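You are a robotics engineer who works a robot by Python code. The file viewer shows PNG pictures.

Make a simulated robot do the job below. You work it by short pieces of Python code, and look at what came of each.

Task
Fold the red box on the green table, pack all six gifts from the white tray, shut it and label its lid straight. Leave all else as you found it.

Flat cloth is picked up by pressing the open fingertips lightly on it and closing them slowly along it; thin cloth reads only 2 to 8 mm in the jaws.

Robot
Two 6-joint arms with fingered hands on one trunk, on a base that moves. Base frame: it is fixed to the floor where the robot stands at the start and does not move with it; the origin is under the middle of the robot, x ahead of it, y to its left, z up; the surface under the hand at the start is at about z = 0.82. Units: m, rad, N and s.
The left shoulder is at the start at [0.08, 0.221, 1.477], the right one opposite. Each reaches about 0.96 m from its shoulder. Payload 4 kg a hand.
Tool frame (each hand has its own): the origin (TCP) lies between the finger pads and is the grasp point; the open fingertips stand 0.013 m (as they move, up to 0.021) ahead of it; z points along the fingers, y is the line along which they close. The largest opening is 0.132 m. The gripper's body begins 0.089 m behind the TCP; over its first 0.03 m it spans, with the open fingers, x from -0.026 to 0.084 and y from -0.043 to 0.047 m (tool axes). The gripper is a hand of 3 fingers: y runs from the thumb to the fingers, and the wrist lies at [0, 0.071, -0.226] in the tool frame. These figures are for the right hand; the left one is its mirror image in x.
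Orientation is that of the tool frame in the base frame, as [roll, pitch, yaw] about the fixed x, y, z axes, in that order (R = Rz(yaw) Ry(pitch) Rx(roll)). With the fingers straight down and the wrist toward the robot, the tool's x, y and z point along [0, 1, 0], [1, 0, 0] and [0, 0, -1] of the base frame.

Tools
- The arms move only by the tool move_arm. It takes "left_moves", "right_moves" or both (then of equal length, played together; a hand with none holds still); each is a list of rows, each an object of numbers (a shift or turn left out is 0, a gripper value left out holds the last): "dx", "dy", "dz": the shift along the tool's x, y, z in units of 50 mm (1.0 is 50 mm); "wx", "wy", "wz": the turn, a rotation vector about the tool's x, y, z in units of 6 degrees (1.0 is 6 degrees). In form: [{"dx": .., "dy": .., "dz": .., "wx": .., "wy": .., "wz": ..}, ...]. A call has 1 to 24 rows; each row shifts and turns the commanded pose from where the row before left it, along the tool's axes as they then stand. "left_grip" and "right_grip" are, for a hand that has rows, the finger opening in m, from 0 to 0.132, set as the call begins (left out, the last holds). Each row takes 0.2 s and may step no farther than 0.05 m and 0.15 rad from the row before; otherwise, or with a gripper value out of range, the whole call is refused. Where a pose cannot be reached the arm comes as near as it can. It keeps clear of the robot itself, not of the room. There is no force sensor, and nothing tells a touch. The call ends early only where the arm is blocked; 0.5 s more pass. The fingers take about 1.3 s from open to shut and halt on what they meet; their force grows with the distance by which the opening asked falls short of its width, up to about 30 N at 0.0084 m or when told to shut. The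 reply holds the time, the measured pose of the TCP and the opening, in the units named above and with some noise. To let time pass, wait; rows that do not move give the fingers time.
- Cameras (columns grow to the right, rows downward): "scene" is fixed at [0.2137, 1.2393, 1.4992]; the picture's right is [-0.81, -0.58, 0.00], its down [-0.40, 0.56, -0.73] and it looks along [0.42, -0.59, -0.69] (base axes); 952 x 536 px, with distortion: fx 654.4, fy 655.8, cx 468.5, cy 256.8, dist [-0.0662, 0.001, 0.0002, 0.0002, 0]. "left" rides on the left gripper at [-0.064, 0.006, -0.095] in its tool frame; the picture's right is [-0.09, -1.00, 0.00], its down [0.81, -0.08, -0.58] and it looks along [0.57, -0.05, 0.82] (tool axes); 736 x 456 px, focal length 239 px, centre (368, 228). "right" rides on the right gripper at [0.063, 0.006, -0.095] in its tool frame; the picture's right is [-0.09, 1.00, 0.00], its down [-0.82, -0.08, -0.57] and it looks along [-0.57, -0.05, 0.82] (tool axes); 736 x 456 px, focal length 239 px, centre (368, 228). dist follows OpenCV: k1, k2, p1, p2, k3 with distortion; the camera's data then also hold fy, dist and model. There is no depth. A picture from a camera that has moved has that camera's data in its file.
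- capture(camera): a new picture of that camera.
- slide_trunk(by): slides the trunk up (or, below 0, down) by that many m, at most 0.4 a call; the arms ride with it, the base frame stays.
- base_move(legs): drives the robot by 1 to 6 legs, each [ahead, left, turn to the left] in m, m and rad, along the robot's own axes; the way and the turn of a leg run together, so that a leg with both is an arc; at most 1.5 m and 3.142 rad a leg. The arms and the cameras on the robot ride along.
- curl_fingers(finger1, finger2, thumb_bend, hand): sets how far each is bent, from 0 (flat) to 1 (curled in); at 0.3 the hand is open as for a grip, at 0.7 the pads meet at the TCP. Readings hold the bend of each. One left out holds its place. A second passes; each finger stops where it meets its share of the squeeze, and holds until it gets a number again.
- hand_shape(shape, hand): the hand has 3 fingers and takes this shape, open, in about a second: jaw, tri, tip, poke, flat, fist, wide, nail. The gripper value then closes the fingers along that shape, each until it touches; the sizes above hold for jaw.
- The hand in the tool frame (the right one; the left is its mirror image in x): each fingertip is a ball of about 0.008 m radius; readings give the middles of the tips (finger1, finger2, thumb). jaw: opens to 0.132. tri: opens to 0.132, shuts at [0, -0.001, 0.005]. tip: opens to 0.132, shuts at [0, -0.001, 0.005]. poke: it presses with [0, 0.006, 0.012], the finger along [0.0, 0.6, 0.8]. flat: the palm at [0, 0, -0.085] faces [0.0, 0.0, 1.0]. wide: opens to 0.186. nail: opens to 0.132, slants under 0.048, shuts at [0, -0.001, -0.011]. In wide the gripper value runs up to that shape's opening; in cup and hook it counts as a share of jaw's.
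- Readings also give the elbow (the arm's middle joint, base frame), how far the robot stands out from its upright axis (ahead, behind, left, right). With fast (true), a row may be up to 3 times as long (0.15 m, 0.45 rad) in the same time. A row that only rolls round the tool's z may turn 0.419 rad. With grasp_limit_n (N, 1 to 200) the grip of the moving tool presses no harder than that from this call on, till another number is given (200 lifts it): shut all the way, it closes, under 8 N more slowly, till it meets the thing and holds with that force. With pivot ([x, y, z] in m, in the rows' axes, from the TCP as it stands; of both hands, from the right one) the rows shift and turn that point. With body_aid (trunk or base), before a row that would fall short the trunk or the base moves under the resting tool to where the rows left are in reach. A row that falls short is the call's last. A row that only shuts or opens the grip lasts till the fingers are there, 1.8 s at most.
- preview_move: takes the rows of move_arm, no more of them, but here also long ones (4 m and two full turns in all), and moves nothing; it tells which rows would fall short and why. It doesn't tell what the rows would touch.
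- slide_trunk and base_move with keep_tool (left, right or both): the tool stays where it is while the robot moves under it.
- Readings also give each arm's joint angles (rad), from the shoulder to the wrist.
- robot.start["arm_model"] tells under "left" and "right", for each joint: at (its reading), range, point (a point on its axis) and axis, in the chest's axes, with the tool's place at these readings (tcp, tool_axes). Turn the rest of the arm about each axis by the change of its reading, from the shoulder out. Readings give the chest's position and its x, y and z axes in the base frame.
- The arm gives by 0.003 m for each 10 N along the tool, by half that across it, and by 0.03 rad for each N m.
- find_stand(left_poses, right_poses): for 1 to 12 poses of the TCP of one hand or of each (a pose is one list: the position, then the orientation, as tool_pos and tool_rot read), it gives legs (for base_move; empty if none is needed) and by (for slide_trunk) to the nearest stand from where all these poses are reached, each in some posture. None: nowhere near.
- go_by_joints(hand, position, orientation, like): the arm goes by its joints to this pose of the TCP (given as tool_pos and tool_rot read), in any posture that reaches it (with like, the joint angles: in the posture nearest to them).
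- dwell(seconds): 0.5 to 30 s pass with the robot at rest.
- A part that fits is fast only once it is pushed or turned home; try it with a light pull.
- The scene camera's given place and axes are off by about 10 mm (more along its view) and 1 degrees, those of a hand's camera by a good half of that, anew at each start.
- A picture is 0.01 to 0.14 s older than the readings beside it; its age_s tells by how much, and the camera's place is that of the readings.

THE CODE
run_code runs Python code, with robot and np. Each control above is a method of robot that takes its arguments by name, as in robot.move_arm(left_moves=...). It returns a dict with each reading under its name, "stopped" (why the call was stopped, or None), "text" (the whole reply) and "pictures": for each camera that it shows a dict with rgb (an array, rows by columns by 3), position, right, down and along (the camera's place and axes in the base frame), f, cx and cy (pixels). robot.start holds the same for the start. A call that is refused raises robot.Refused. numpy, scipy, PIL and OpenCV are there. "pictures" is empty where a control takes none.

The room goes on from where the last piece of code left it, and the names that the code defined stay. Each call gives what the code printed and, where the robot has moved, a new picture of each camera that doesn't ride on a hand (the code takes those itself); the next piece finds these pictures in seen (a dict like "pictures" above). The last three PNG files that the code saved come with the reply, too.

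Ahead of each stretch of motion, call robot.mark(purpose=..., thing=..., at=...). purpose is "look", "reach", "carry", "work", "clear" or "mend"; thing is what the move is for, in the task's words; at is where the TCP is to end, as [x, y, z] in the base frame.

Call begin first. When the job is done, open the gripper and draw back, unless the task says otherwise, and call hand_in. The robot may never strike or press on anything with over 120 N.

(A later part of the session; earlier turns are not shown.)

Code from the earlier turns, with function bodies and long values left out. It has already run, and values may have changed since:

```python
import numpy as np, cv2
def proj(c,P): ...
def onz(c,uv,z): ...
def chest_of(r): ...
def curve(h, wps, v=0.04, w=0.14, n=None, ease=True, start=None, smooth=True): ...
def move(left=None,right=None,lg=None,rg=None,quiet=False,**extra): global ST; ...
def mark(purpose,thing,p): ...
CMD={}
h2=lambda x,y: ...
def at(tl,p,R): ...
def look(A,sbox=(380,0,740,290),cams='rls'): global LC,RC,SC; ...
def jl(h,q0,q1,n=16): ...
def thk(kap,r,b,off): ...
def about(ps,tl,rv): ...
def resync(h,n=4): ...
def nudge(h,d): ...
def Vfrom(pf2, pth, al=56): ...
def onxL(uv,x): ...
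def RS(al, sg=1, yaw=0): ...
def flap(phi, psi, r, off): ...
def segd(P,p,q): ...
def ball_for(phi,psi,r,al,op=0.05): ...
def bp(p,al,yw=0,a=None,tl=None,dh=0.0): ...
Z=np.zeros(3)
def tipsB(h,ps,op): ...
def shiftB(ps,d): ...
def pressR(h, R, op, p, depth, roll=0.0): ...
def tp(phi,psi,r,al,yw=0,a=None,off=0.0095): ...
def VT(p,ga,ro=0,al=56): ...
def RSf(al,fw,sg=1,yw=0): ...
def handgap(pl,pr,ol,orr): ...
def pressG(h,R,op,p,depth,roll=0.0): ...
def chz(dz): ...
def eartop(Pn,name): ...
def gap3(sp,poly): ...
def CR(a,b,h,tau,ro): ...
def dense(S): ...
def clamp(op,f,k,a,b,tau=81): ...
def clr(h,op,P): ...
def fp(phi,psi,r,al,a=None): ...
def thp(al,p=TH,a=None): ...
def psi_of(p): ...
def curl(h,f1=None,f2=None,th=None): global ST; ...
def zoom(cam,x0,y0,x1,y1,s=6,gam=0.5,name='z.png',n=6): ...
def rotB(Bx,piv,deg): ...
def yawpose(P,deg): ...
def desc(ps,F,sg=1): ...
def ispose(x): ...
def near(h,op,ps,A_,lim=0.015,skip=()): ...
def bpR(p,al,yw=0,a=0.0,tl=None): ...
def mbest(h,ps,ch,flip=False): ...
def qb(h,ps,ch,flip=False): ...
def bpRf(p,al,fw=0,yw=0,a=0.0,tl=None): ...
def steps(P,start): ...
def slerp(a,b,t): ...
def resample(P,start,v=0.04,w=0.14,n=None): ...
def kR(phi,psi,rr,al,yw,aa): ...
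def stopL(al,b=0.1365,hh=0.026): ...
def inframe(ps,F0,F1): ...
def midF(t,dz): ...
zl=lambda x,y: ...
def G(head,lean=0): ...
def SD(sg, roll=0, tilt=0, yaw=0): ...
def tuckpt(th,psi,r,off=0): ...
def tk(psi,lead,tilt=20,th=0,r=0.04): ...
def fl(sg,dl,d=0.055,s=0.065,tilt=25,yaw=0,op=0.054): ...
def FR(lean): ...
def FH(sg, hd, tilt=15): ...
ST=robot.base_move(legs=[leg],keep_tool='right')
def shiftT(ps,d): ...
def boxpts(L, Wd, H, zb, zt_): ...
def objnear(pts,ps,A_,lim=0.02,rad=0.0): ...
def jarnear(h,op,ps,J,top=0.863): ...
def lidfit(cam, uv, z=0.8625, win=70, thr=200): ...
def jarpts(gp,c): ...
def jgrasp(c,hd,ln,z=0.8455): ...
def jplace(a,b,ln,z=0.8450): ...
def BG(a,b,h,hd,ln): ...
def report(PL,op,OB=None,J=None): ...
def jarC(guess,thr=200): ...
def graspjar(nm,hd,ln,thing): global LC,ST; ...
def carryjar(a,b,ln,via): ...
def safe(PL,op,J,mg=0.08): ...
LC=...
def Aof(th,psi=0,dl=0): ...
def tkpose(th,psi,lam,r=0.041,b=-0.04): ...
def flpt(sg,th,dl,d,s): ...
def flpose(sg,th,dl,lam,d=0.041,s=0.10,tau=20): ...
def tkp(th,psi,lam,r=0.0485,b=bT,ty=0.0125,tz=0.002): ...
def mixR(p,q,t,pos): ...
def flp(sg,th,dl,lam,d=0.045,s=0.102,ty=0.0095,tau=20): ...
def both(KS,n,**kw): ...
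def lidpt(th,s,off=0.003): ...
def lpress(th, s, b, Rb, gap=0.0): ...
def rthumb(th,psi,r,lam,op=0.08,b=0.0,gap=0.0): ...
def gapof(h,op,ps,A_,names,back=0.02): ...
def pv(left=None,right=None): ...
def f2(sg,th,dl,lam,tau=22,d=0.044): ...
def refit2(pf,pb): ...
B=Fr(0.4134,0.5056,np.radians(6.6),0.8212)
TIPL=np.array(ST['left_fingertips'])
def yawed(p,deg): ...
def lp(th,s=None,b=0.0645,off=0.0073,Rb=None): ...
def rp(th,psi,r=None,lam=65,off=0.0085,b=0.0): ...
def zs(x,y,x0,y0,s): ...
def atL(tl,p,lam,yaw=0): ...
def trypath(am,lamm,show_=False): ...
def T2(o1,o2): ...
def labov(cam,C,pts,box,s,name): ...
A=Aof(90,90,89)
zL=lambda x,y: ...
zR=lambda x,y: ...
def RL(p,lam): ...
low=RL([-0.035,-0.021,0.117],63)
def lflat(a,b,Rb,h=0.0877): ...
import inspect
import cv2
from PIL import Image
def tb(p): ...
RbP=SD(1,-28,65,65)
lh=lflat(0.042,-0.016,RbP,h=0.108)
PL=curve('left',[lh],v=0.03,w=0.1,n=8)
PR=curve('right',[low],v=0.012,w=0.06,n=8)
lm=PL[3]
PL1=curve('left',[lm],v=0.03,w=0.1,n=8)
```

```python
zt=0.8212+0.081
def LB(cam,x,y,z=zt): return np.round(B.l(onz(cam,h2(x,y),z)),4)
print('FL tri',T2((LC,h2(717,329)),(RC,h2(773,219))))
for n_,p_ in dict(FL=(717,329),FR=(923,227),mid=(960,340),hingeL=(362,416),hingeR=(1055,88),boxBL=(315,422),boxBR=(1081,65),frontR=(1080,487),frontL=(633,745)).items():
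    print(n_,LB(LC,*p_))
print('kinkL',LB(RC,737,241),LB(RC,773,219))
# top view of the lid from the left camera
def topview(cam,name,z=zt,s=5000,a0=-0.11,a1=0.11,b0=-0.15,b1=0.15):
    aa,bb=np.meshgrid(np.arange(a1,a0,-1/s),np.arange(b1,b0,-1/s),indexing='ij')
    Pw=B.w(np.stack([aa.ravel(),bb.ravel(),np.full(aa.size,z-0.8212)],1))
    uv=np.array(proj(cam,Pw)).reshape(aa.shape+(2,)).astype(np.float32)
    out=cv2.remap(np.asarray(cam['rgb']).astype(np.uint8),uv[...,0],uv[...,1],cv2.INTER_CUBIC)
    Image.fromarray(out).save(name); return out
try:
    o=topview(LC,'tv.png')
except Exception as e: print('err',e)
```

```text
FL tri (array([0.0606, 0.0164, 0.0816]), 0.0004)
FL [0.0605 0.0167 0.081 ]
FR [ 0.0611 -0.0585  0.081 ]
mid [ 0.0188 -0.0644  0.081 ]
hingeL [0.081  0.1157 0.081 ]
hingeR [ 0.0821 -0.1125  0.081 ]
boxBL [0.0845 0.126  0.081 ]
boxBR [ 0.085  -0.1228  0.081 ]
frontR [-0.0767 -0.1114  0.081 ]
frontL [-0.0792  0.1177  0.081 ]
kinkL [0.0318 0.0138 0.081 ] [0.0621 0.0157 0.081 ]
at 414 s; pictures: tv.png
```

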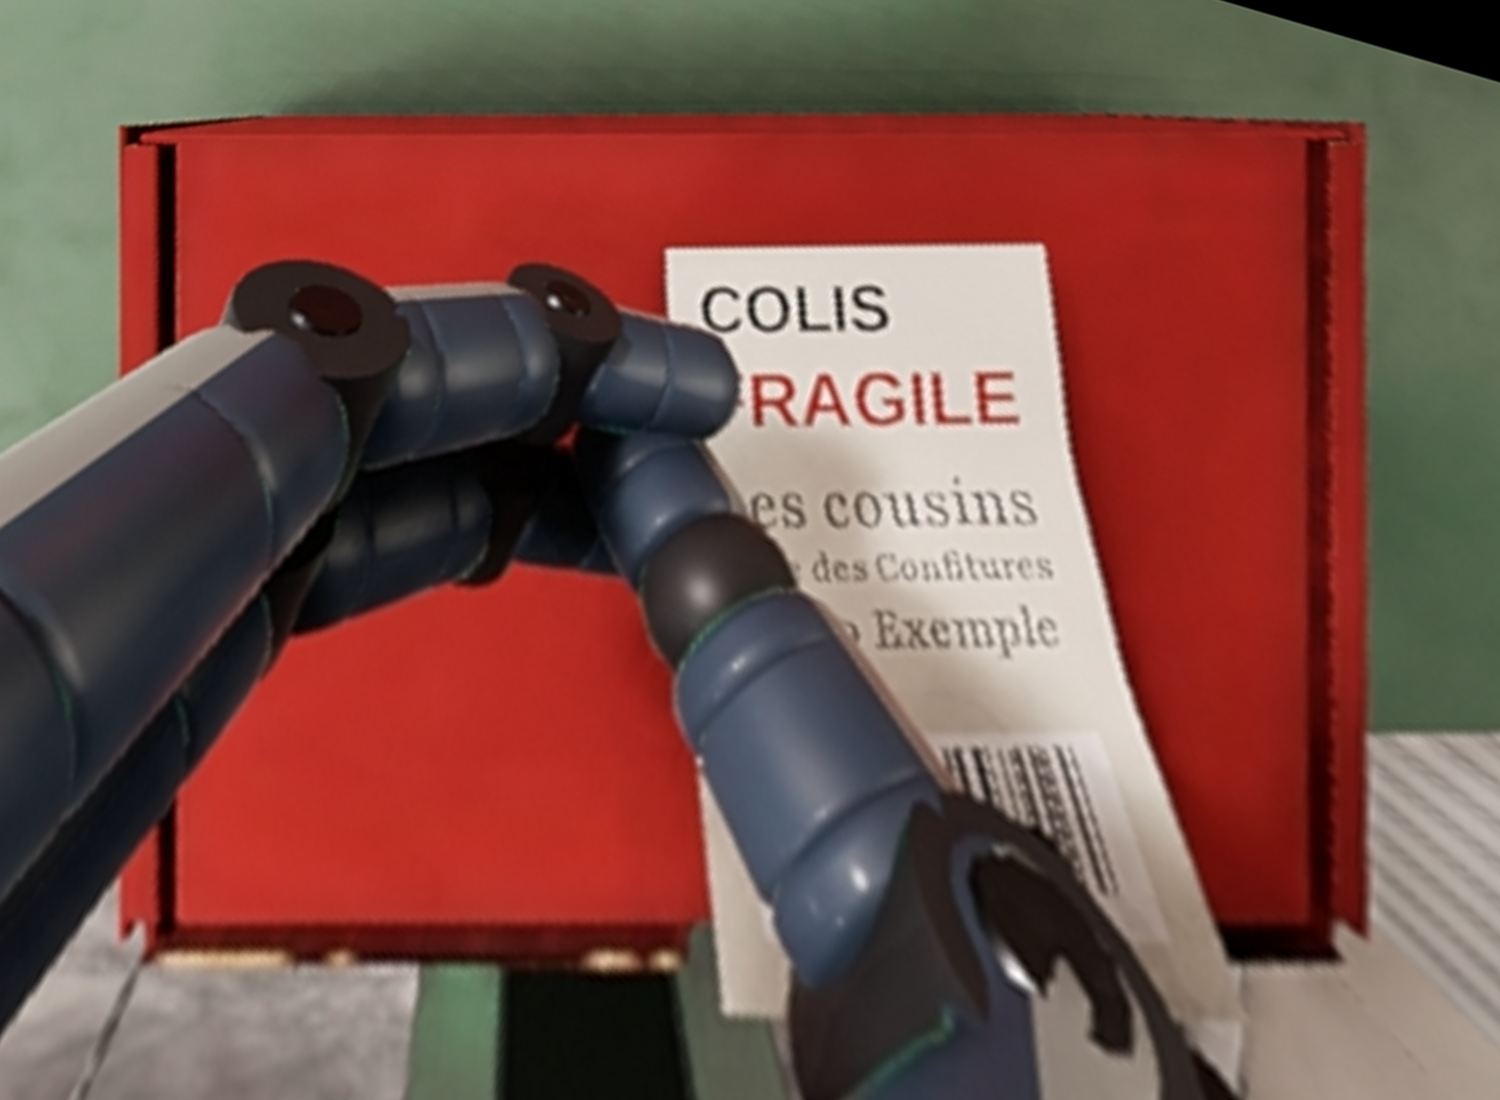

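```python
p1=lflat(0.043,-0.016,RbP,h=0.103); p2=lflat(0.043,-0.019,RbP,h=0.0855)
PL=curve('left',[p1,p2],v=0.016,w=0.07)
print(len(PL),steps(PL,CMD['left']))
print([round(handgap(a_,CMD['right'],0,0),3) for a_ in PL])
for p_ in PL: print(np.round(B.l((p_[0]+TIPL@p_[1].T)),3).tolist())
print(near('left',0,p2,A,0.02))
print(pv(left=PL))
```

```text
6 (array([0.008, 0.016, 0.013, 0.011, 0.014, 0.008]), array([0.03, 0.07, 0.07, 0.07, 0.03, 0.  ]))
[np.float64(0.046), np.float64(0.046), np.float64(0.046), np.float64(0.045), np.float64(0.045), np.float64(0.045)]
[[0.053, 0.016, 0.126], [0.03, 0.023, 0.121], [0.042, 0.023, 0.126]]
[[0.054, 0.001, 0.122], [0.031, 0.008, 0.119], [0.042, 0.007, 0.123]]
[[0.054, -0.011, 0.115], [0.031, -0.004, 0.114], [0.043, -0.005, 0.117]]
[[0.054, -0.019, 0.107], [0.031, -0.012, 0.106], [0.043, -0.012, 0.109]]
[[0.054, -0.023, 0.093], [0.031, -0.016, 0.094], [0.043, -0.016, 0.096]]
[[0.054, -0.024, 0.086], [0.031, -0.016, 0.086], [0.043, -0.017, 0.088]]
['back:f1@15 16', 'lid:f1@0 -8']
['every row is in reach']
at 414 s; pictures: scene
```

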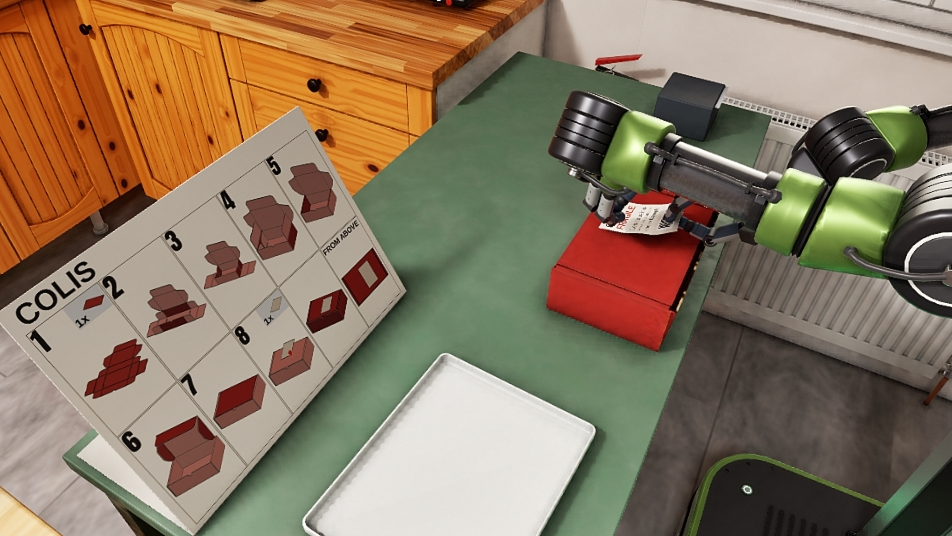

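```python
p15=lflat(0.043,-0.019,RbP,h=0.091)
PL=curve('left',[p1,p15],v=0.016,w=0.07)+[lflat(0.043,-0.019,RbP,h=0.0878),p2]
print(steps(PL,CMD['left']),pv(left=PL))
mark('work','label',p2[0])
move(left=PL)
look(None,(480,0,860,380),'rl')
o=topview(LC,'tv.png')
```

```text
(array([0.007, 0.014, 0.012, 0.011, 0.011, 0.007, 0.003, 0.002]), array([0.03, 0.06, 0.06, 0.06, 0.04, 0.  , 0.  , 0.  ])) ['every row is in reach']
left tcp [ 0.0437 -0.0189  0.0909] err [-0.3 -0.6  2.6] [-0.2 -0.2 -0.2] open 0.0 wide q [-0.31  0.39  1.04  0.89 -1.57  1.4 ]
   tips [[0.0536, -0.0261, 0.0894], [0.0315, -0.0178, 0.09], [0.0442, -0.0191, 0.0924]]
right tcp [-0.0359 -0.0202  0.1162] err [-0.9  0.8 -0.8] [-0.   0.1  0.3] open 0.0 wide q [-0.77 -0.3   1.8  -0.3  -1.22  0.84]
   tips [[-0.0295, -0.0082, 0.1196], [-0.0291, -0.032, 0.1189], [-0.0354, -0.0209, 0.108]]
t 415.6 stopped None chest z 1.5355
at 416 s; pictures: scene, r.png, l.png, tv.png
```

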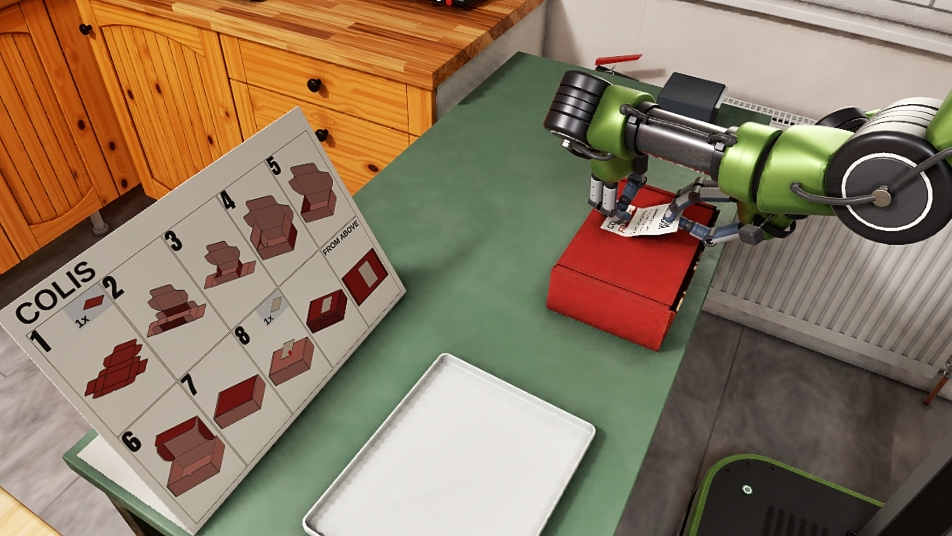

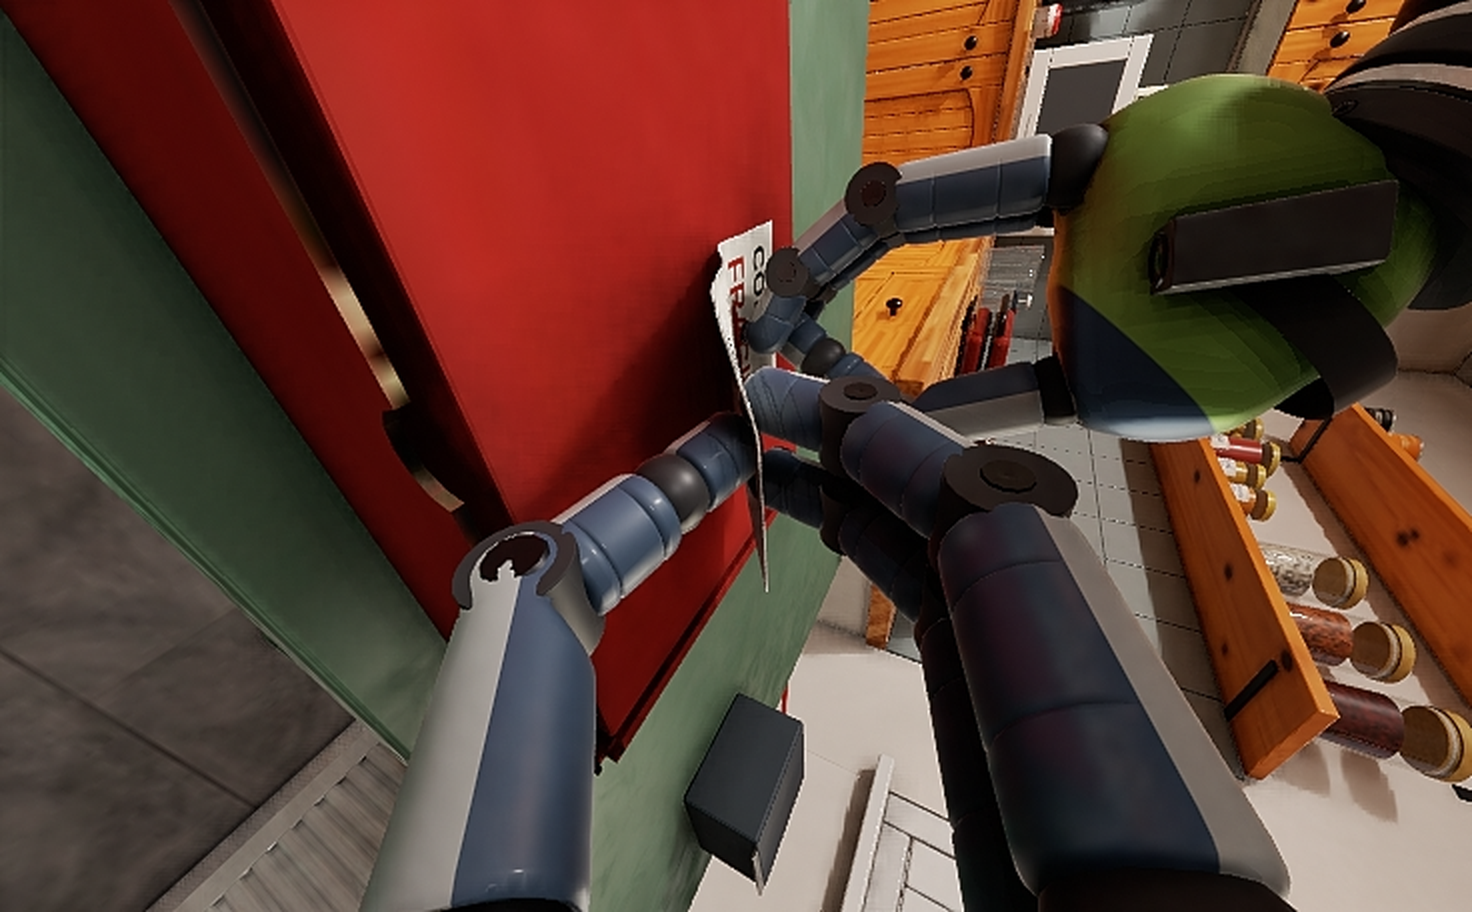

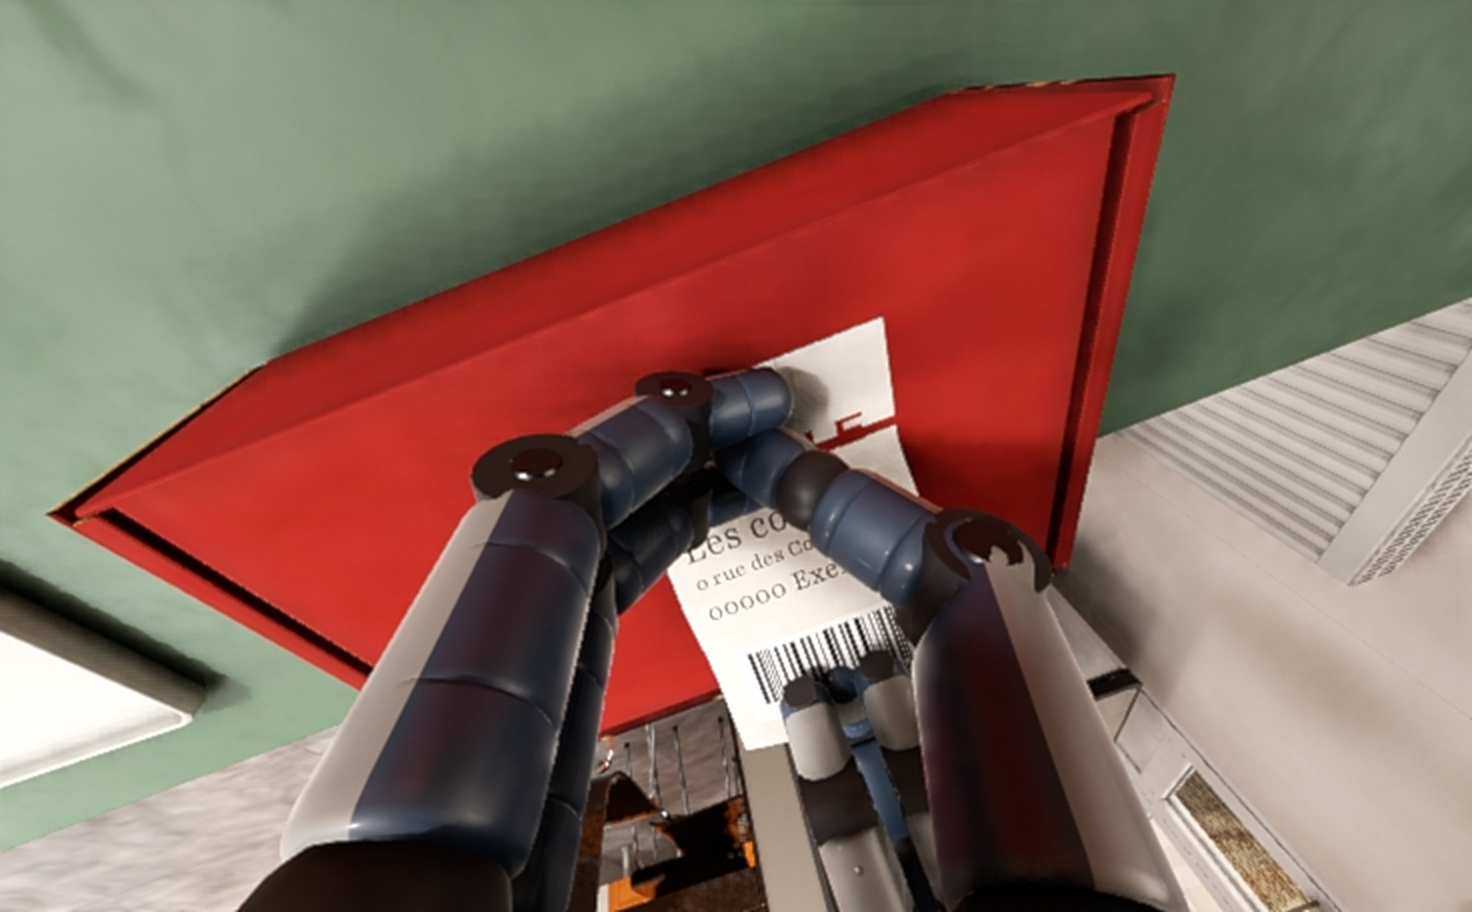

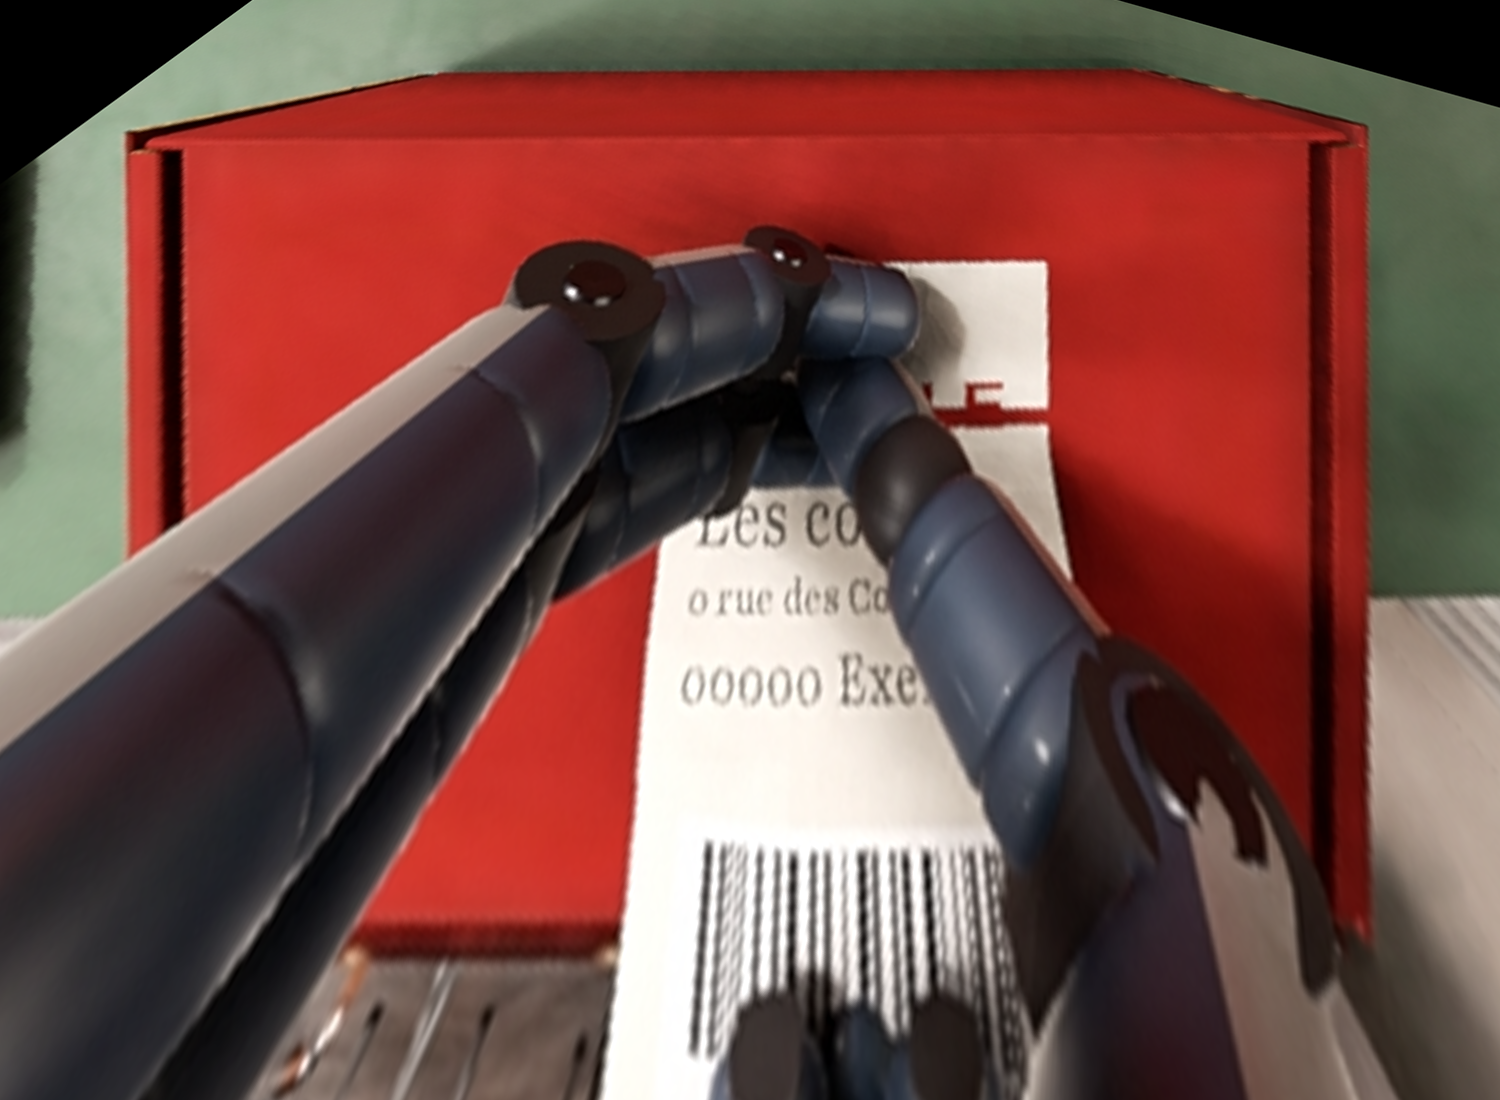

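```python
r1=RL([-0.0345,-0.021,0.1195],63); r2=RL([-0.040,-0.021,0.1215],63); r3=RL([-0.052,-0.021,0.122],63); r4=RL([-0.068,-0.022,0.125],62); r5=RL([-0.080,-0.026,0.135],60)
PR=[low,r1,r2,r3,r4,r5]
for p_,op in zip(PR,(0.008,0.018,0.018,0.018,0.018,0.018)): print(near('right',op,p_,A,0.02))
print(pv(right=PR))
for pos,lam in (([-0.13,-0.12,0.22],50),([-0.12,-0.14,0.22],45),([-0.11,-0.10,0.24],45),([-0.10,-0.16,0.22],45)):
    rr=at(Z,pos,FR(lam))
    print(pos,lam,qb('right',rr,chest_of(ST)),pv(right=PR+curve('right',[rr],start=r5)))
```

```text
['front:th@56 9', 'lid:th@33 4', 'tuck:th@45 7']
['front:th@52 8', 'lid:th@33 3', 'tuck:th@41 6']
['front:th@49 10', 'lid:th@33 5', 'tuck:th@37 8']
['front:th@33 9', 'lid:th@30 7', 'tuck:th@33 9']
['front:th@26 15', 'lid:th@11 15', 'tuck:th@15 17']
[]
['every row is in reach']
[-0.13, -0.12, 0.22] 50 [-0.5645 -0.5822  0.      2.3753 -0.0962 -1.6492  0.5723] ['every row is in reach']
[-0.12, -0.14, 0.22] 45 [-0.3888 -0.5301  0.      2.3788 -0.0355 -1.7709  0.4027] ['every row is in reach']
[-0.11, -0.1, 0.24] 45 [-0.5443 -0.4294  0.      2.3792 -0.0487 -1.8781  0.5502] ['every row is in reach']
[-0.1, -0.16, 0.22] 45 [-0.2538 -0.492   0.      2.3576 -0.0246 -1.7838  0.2699] ['every row is in reach']
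at 416 s; pictures: scene
```

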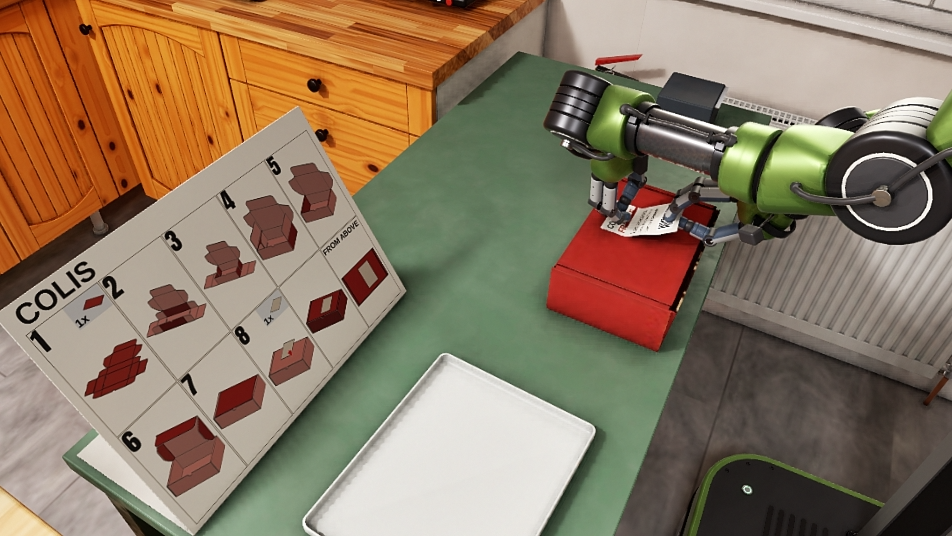

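```python
mark('clear','label',r5[0])
move(right=PR,rg=0.018)
look(None,(480,0,860,380),'rl')
o=topview(LC,'tv.png')
```

```text
left tcp [ 0.0443 -0.0186  0.0894] err [ 0.2 -0.4  1.1] [-0.1 -0.3 -0.1] open 0.0 wide q [-0.31  0.39  1.04  0.89 -1.57  1.4 ]
   tips [[0.0541, -0.0258, 0.0879], [0.032, -0.0176, 0.0885], [0.0447, -0.0189, 0.0909]]
right tcp [-0.0823 -0.0258  0.1353] err [-2.3  0.2  0.3] [-0.3  0.1  0. ] open 0.0189 wide q [-0.86 -0.38  1.94 -0.27 -1.34  0.9 ]
   tips [[-0.07, -0.0133, 0.1465], [-0.0692, -0.0374, 0.1466], [-0.0892, -0.0266, 0.1171]]
t 418.9 stopped None chest z 1.5347
at 419 s; pictures: scene, r.png, l.png, tv.png
```

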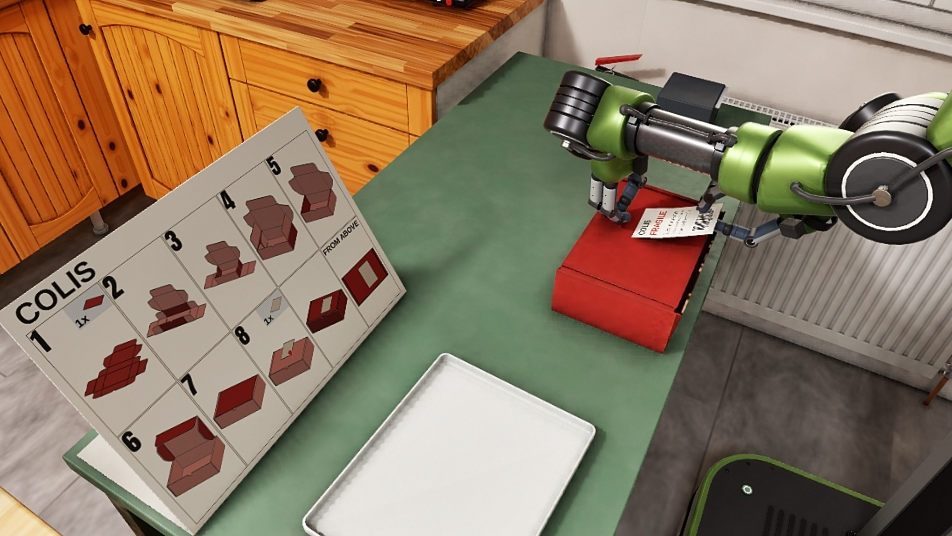

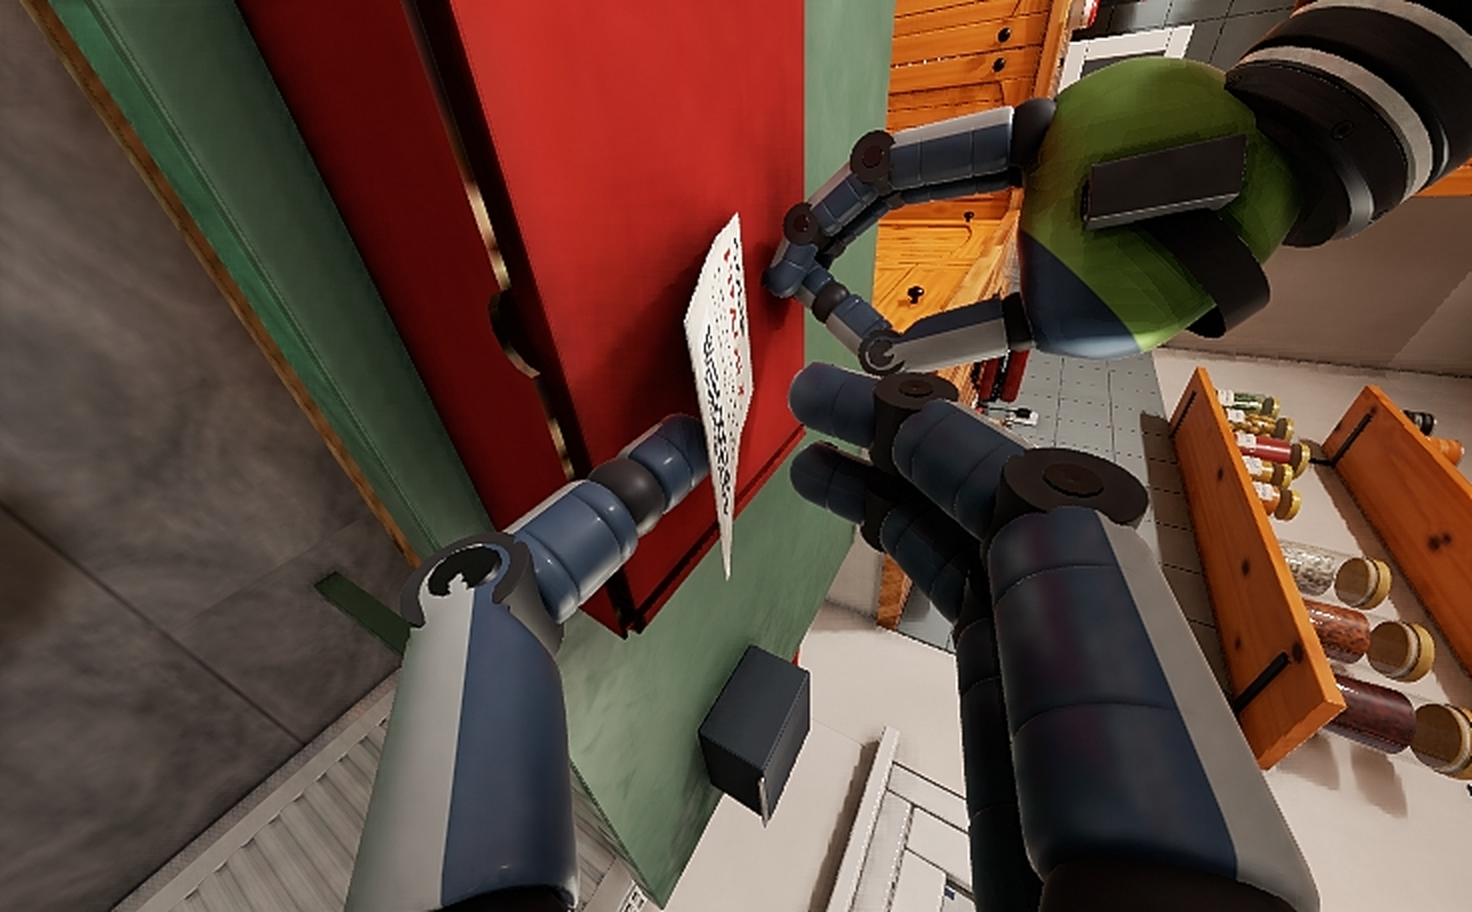

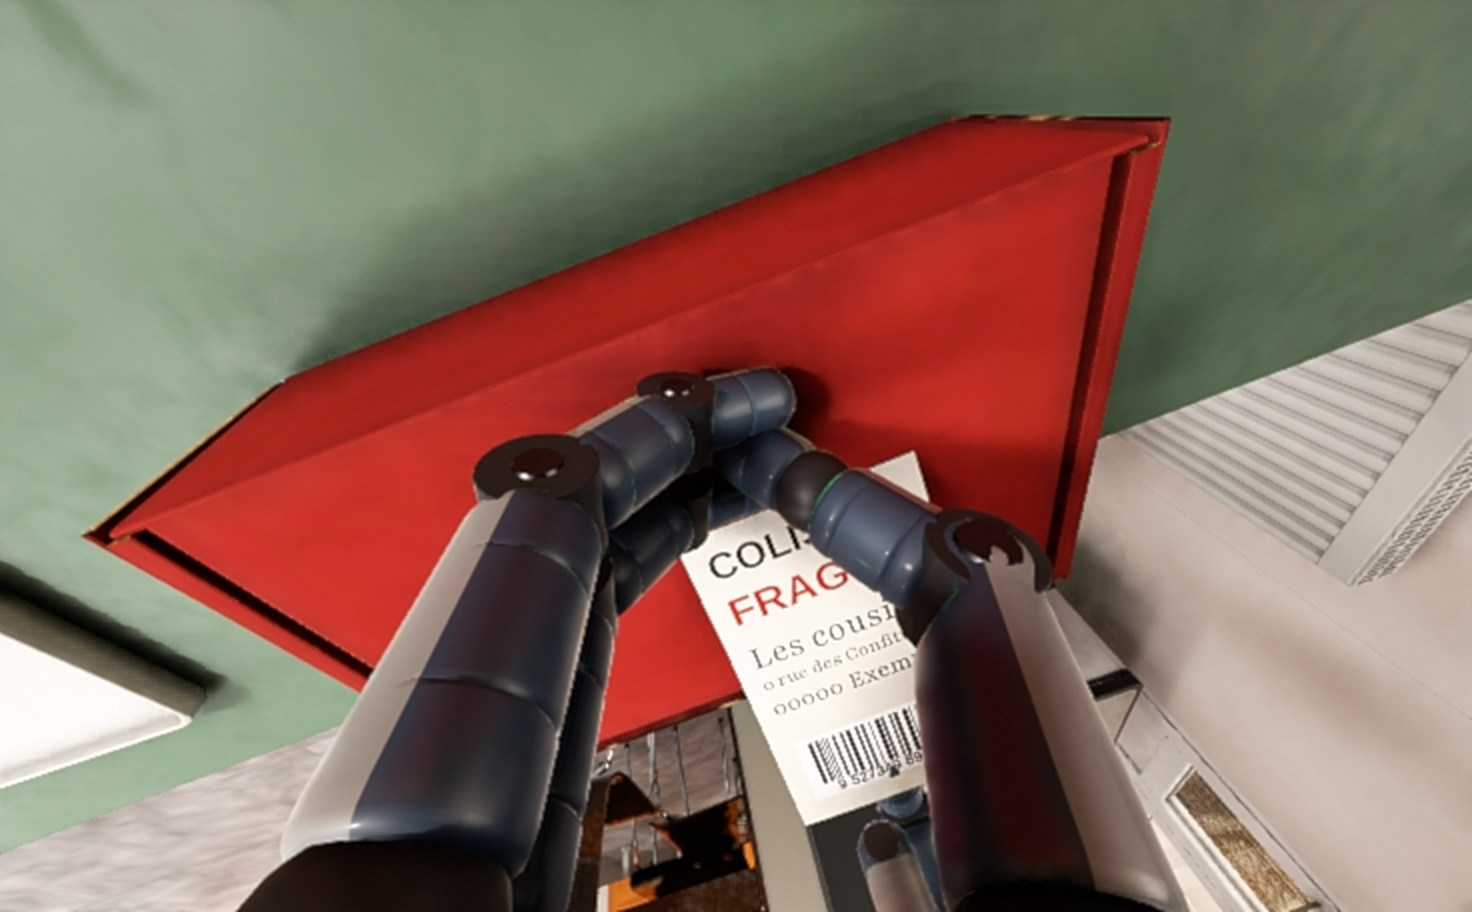

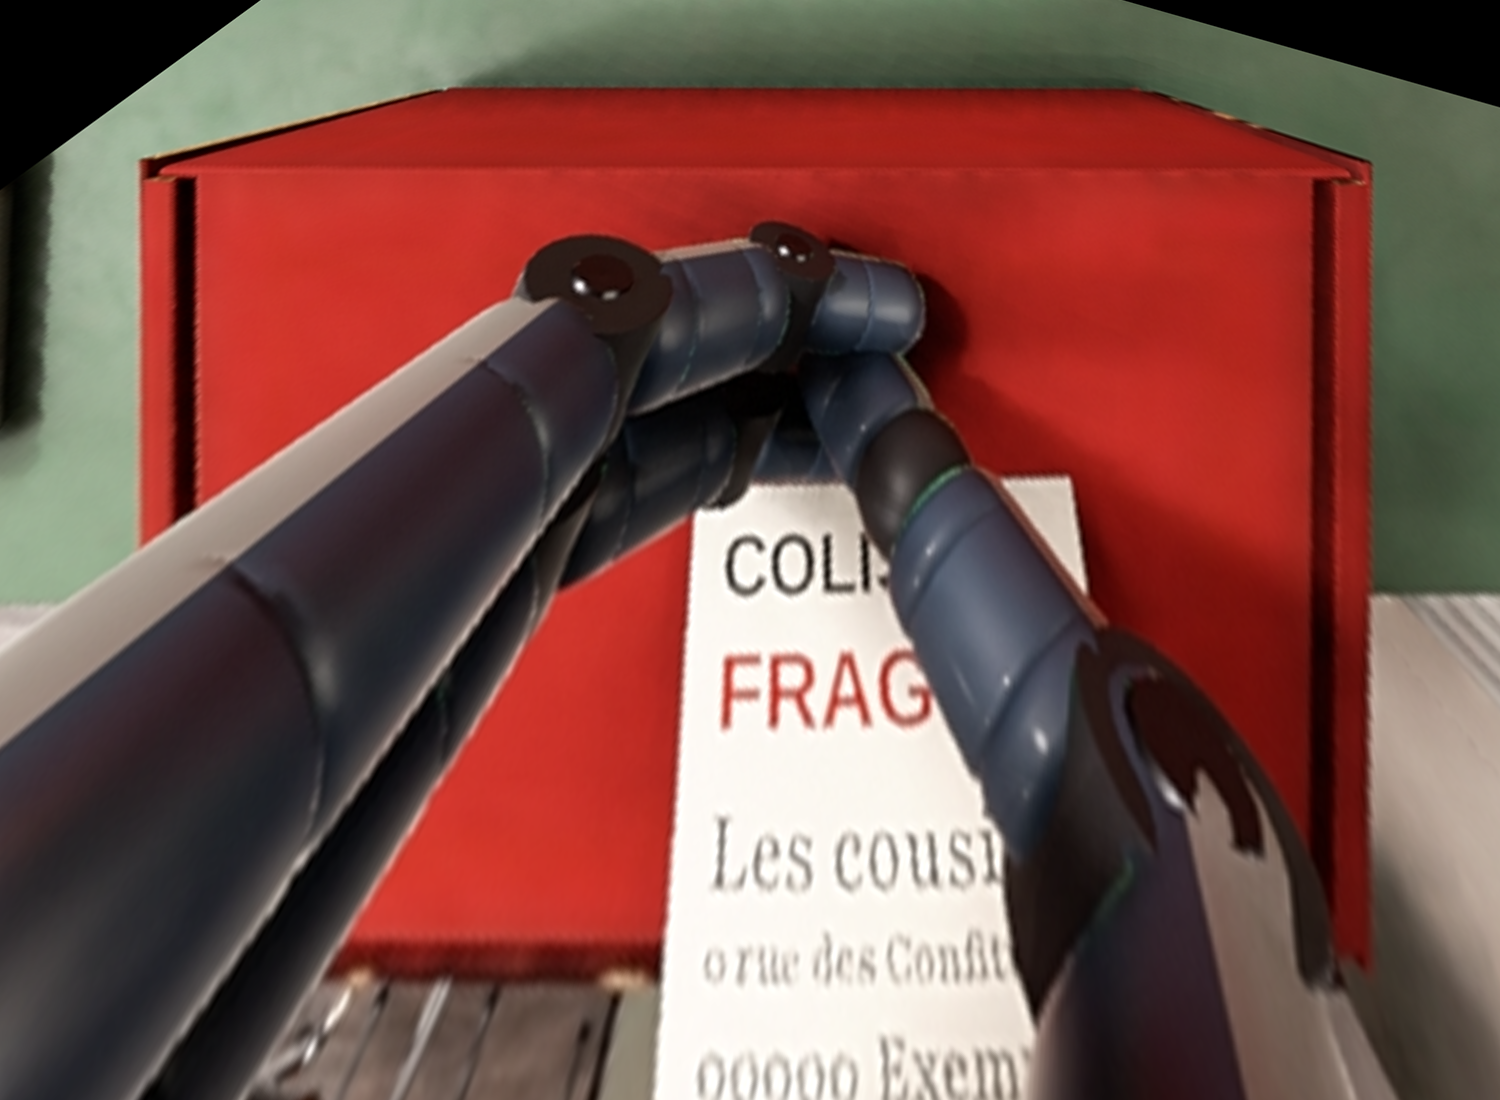

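```python
print('FR',T2((LC,h2(916,451)),(RC,h2(752,390))))
print('FL',T2((LC,h2(683,553)),(RC,h2(738,213))))
print('NL',T2((LC,h2(805,825)),(RC,h2(685,322))))
print('NL alt',T2((LC,h2(805,825)),(RC,h2(727,579))))
print(ST['text'])
zoom('right',300,90,440,310,6,0.8,'z1.png')
zoom('left',330,210,500,440,6,0.9,'z2.png')
zoom('scene',590,170,790,270,7,0.9,'z3.png')
```

```text
FR (array([ 0.0139, -0.0646,  0.0809]), 0.0)
FL (array([0.0097, 0.0109, 0.0822]), 0.0015)
NL (array([-0.0902,  0.0079,  0.128 ]), 0.0002)
NL alt (array([-0.1191, -0.0028,  0.1394]), 0.0231)
clock: 418.9
left_tool_pos: [0.4595, 0.4922, 0.9106]
left_tool_rot: [-2.942, -0.007, 2.862]
left_opening: 0.0
left_shape: wide
left_bend: [0.75, 0.75, 0.77]
left_fingertips: [[-0.0119, -0.0025, 0.002], [0.0117, -0.0035, 0.0017], [-0.0005, -0.0004, -0.0015]]
left_joint angles: [-0.307, 0.394, 0.0, 1.038, 0.89, -1.573, 1.398]
left_elbow: [0.1617, 0.6571, 1.204]
right_tool_pos: [0.3346, 0.4705, 0.9565]
right_tool_rot: [2.096, 0.005, 1.697]
right_opening: 0.0189
right_shape: wide
right_bend: [0.65, 0.65, 0.64]
right_fingertips: [[0.0123, 0.016, 0.0051], [-0.0118, 0.0162, 0.0056], [-0.0006, -0.0192, 0.0032]]
right_joint angles: [-0.857, -0.379, 0.0, 1.941, -0.272, -1.342, 0.899]
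right_elbow: [-0.0118, 0.1661, 1.1747]
right joints allow a turn about the tool's z of: [1.571, -4.363]
trunk travel left (down, up): [-0.787, 0.053]
robot x, y, heading: [-0.0642, 0.4593, 0.141]
stands out: [0.622, 0.29, 0.31, 0.374]
chest position: [-0.0621, 0.4584, 1.5347]
chest axes: [[0.9906, 0.1371, -0.0012], [-0.1371, 0.9906, 0.0002], [0.0012, -0.0001, 1.0]]
at 419 s; pictures: z1.png, z2.png, z3.png
```

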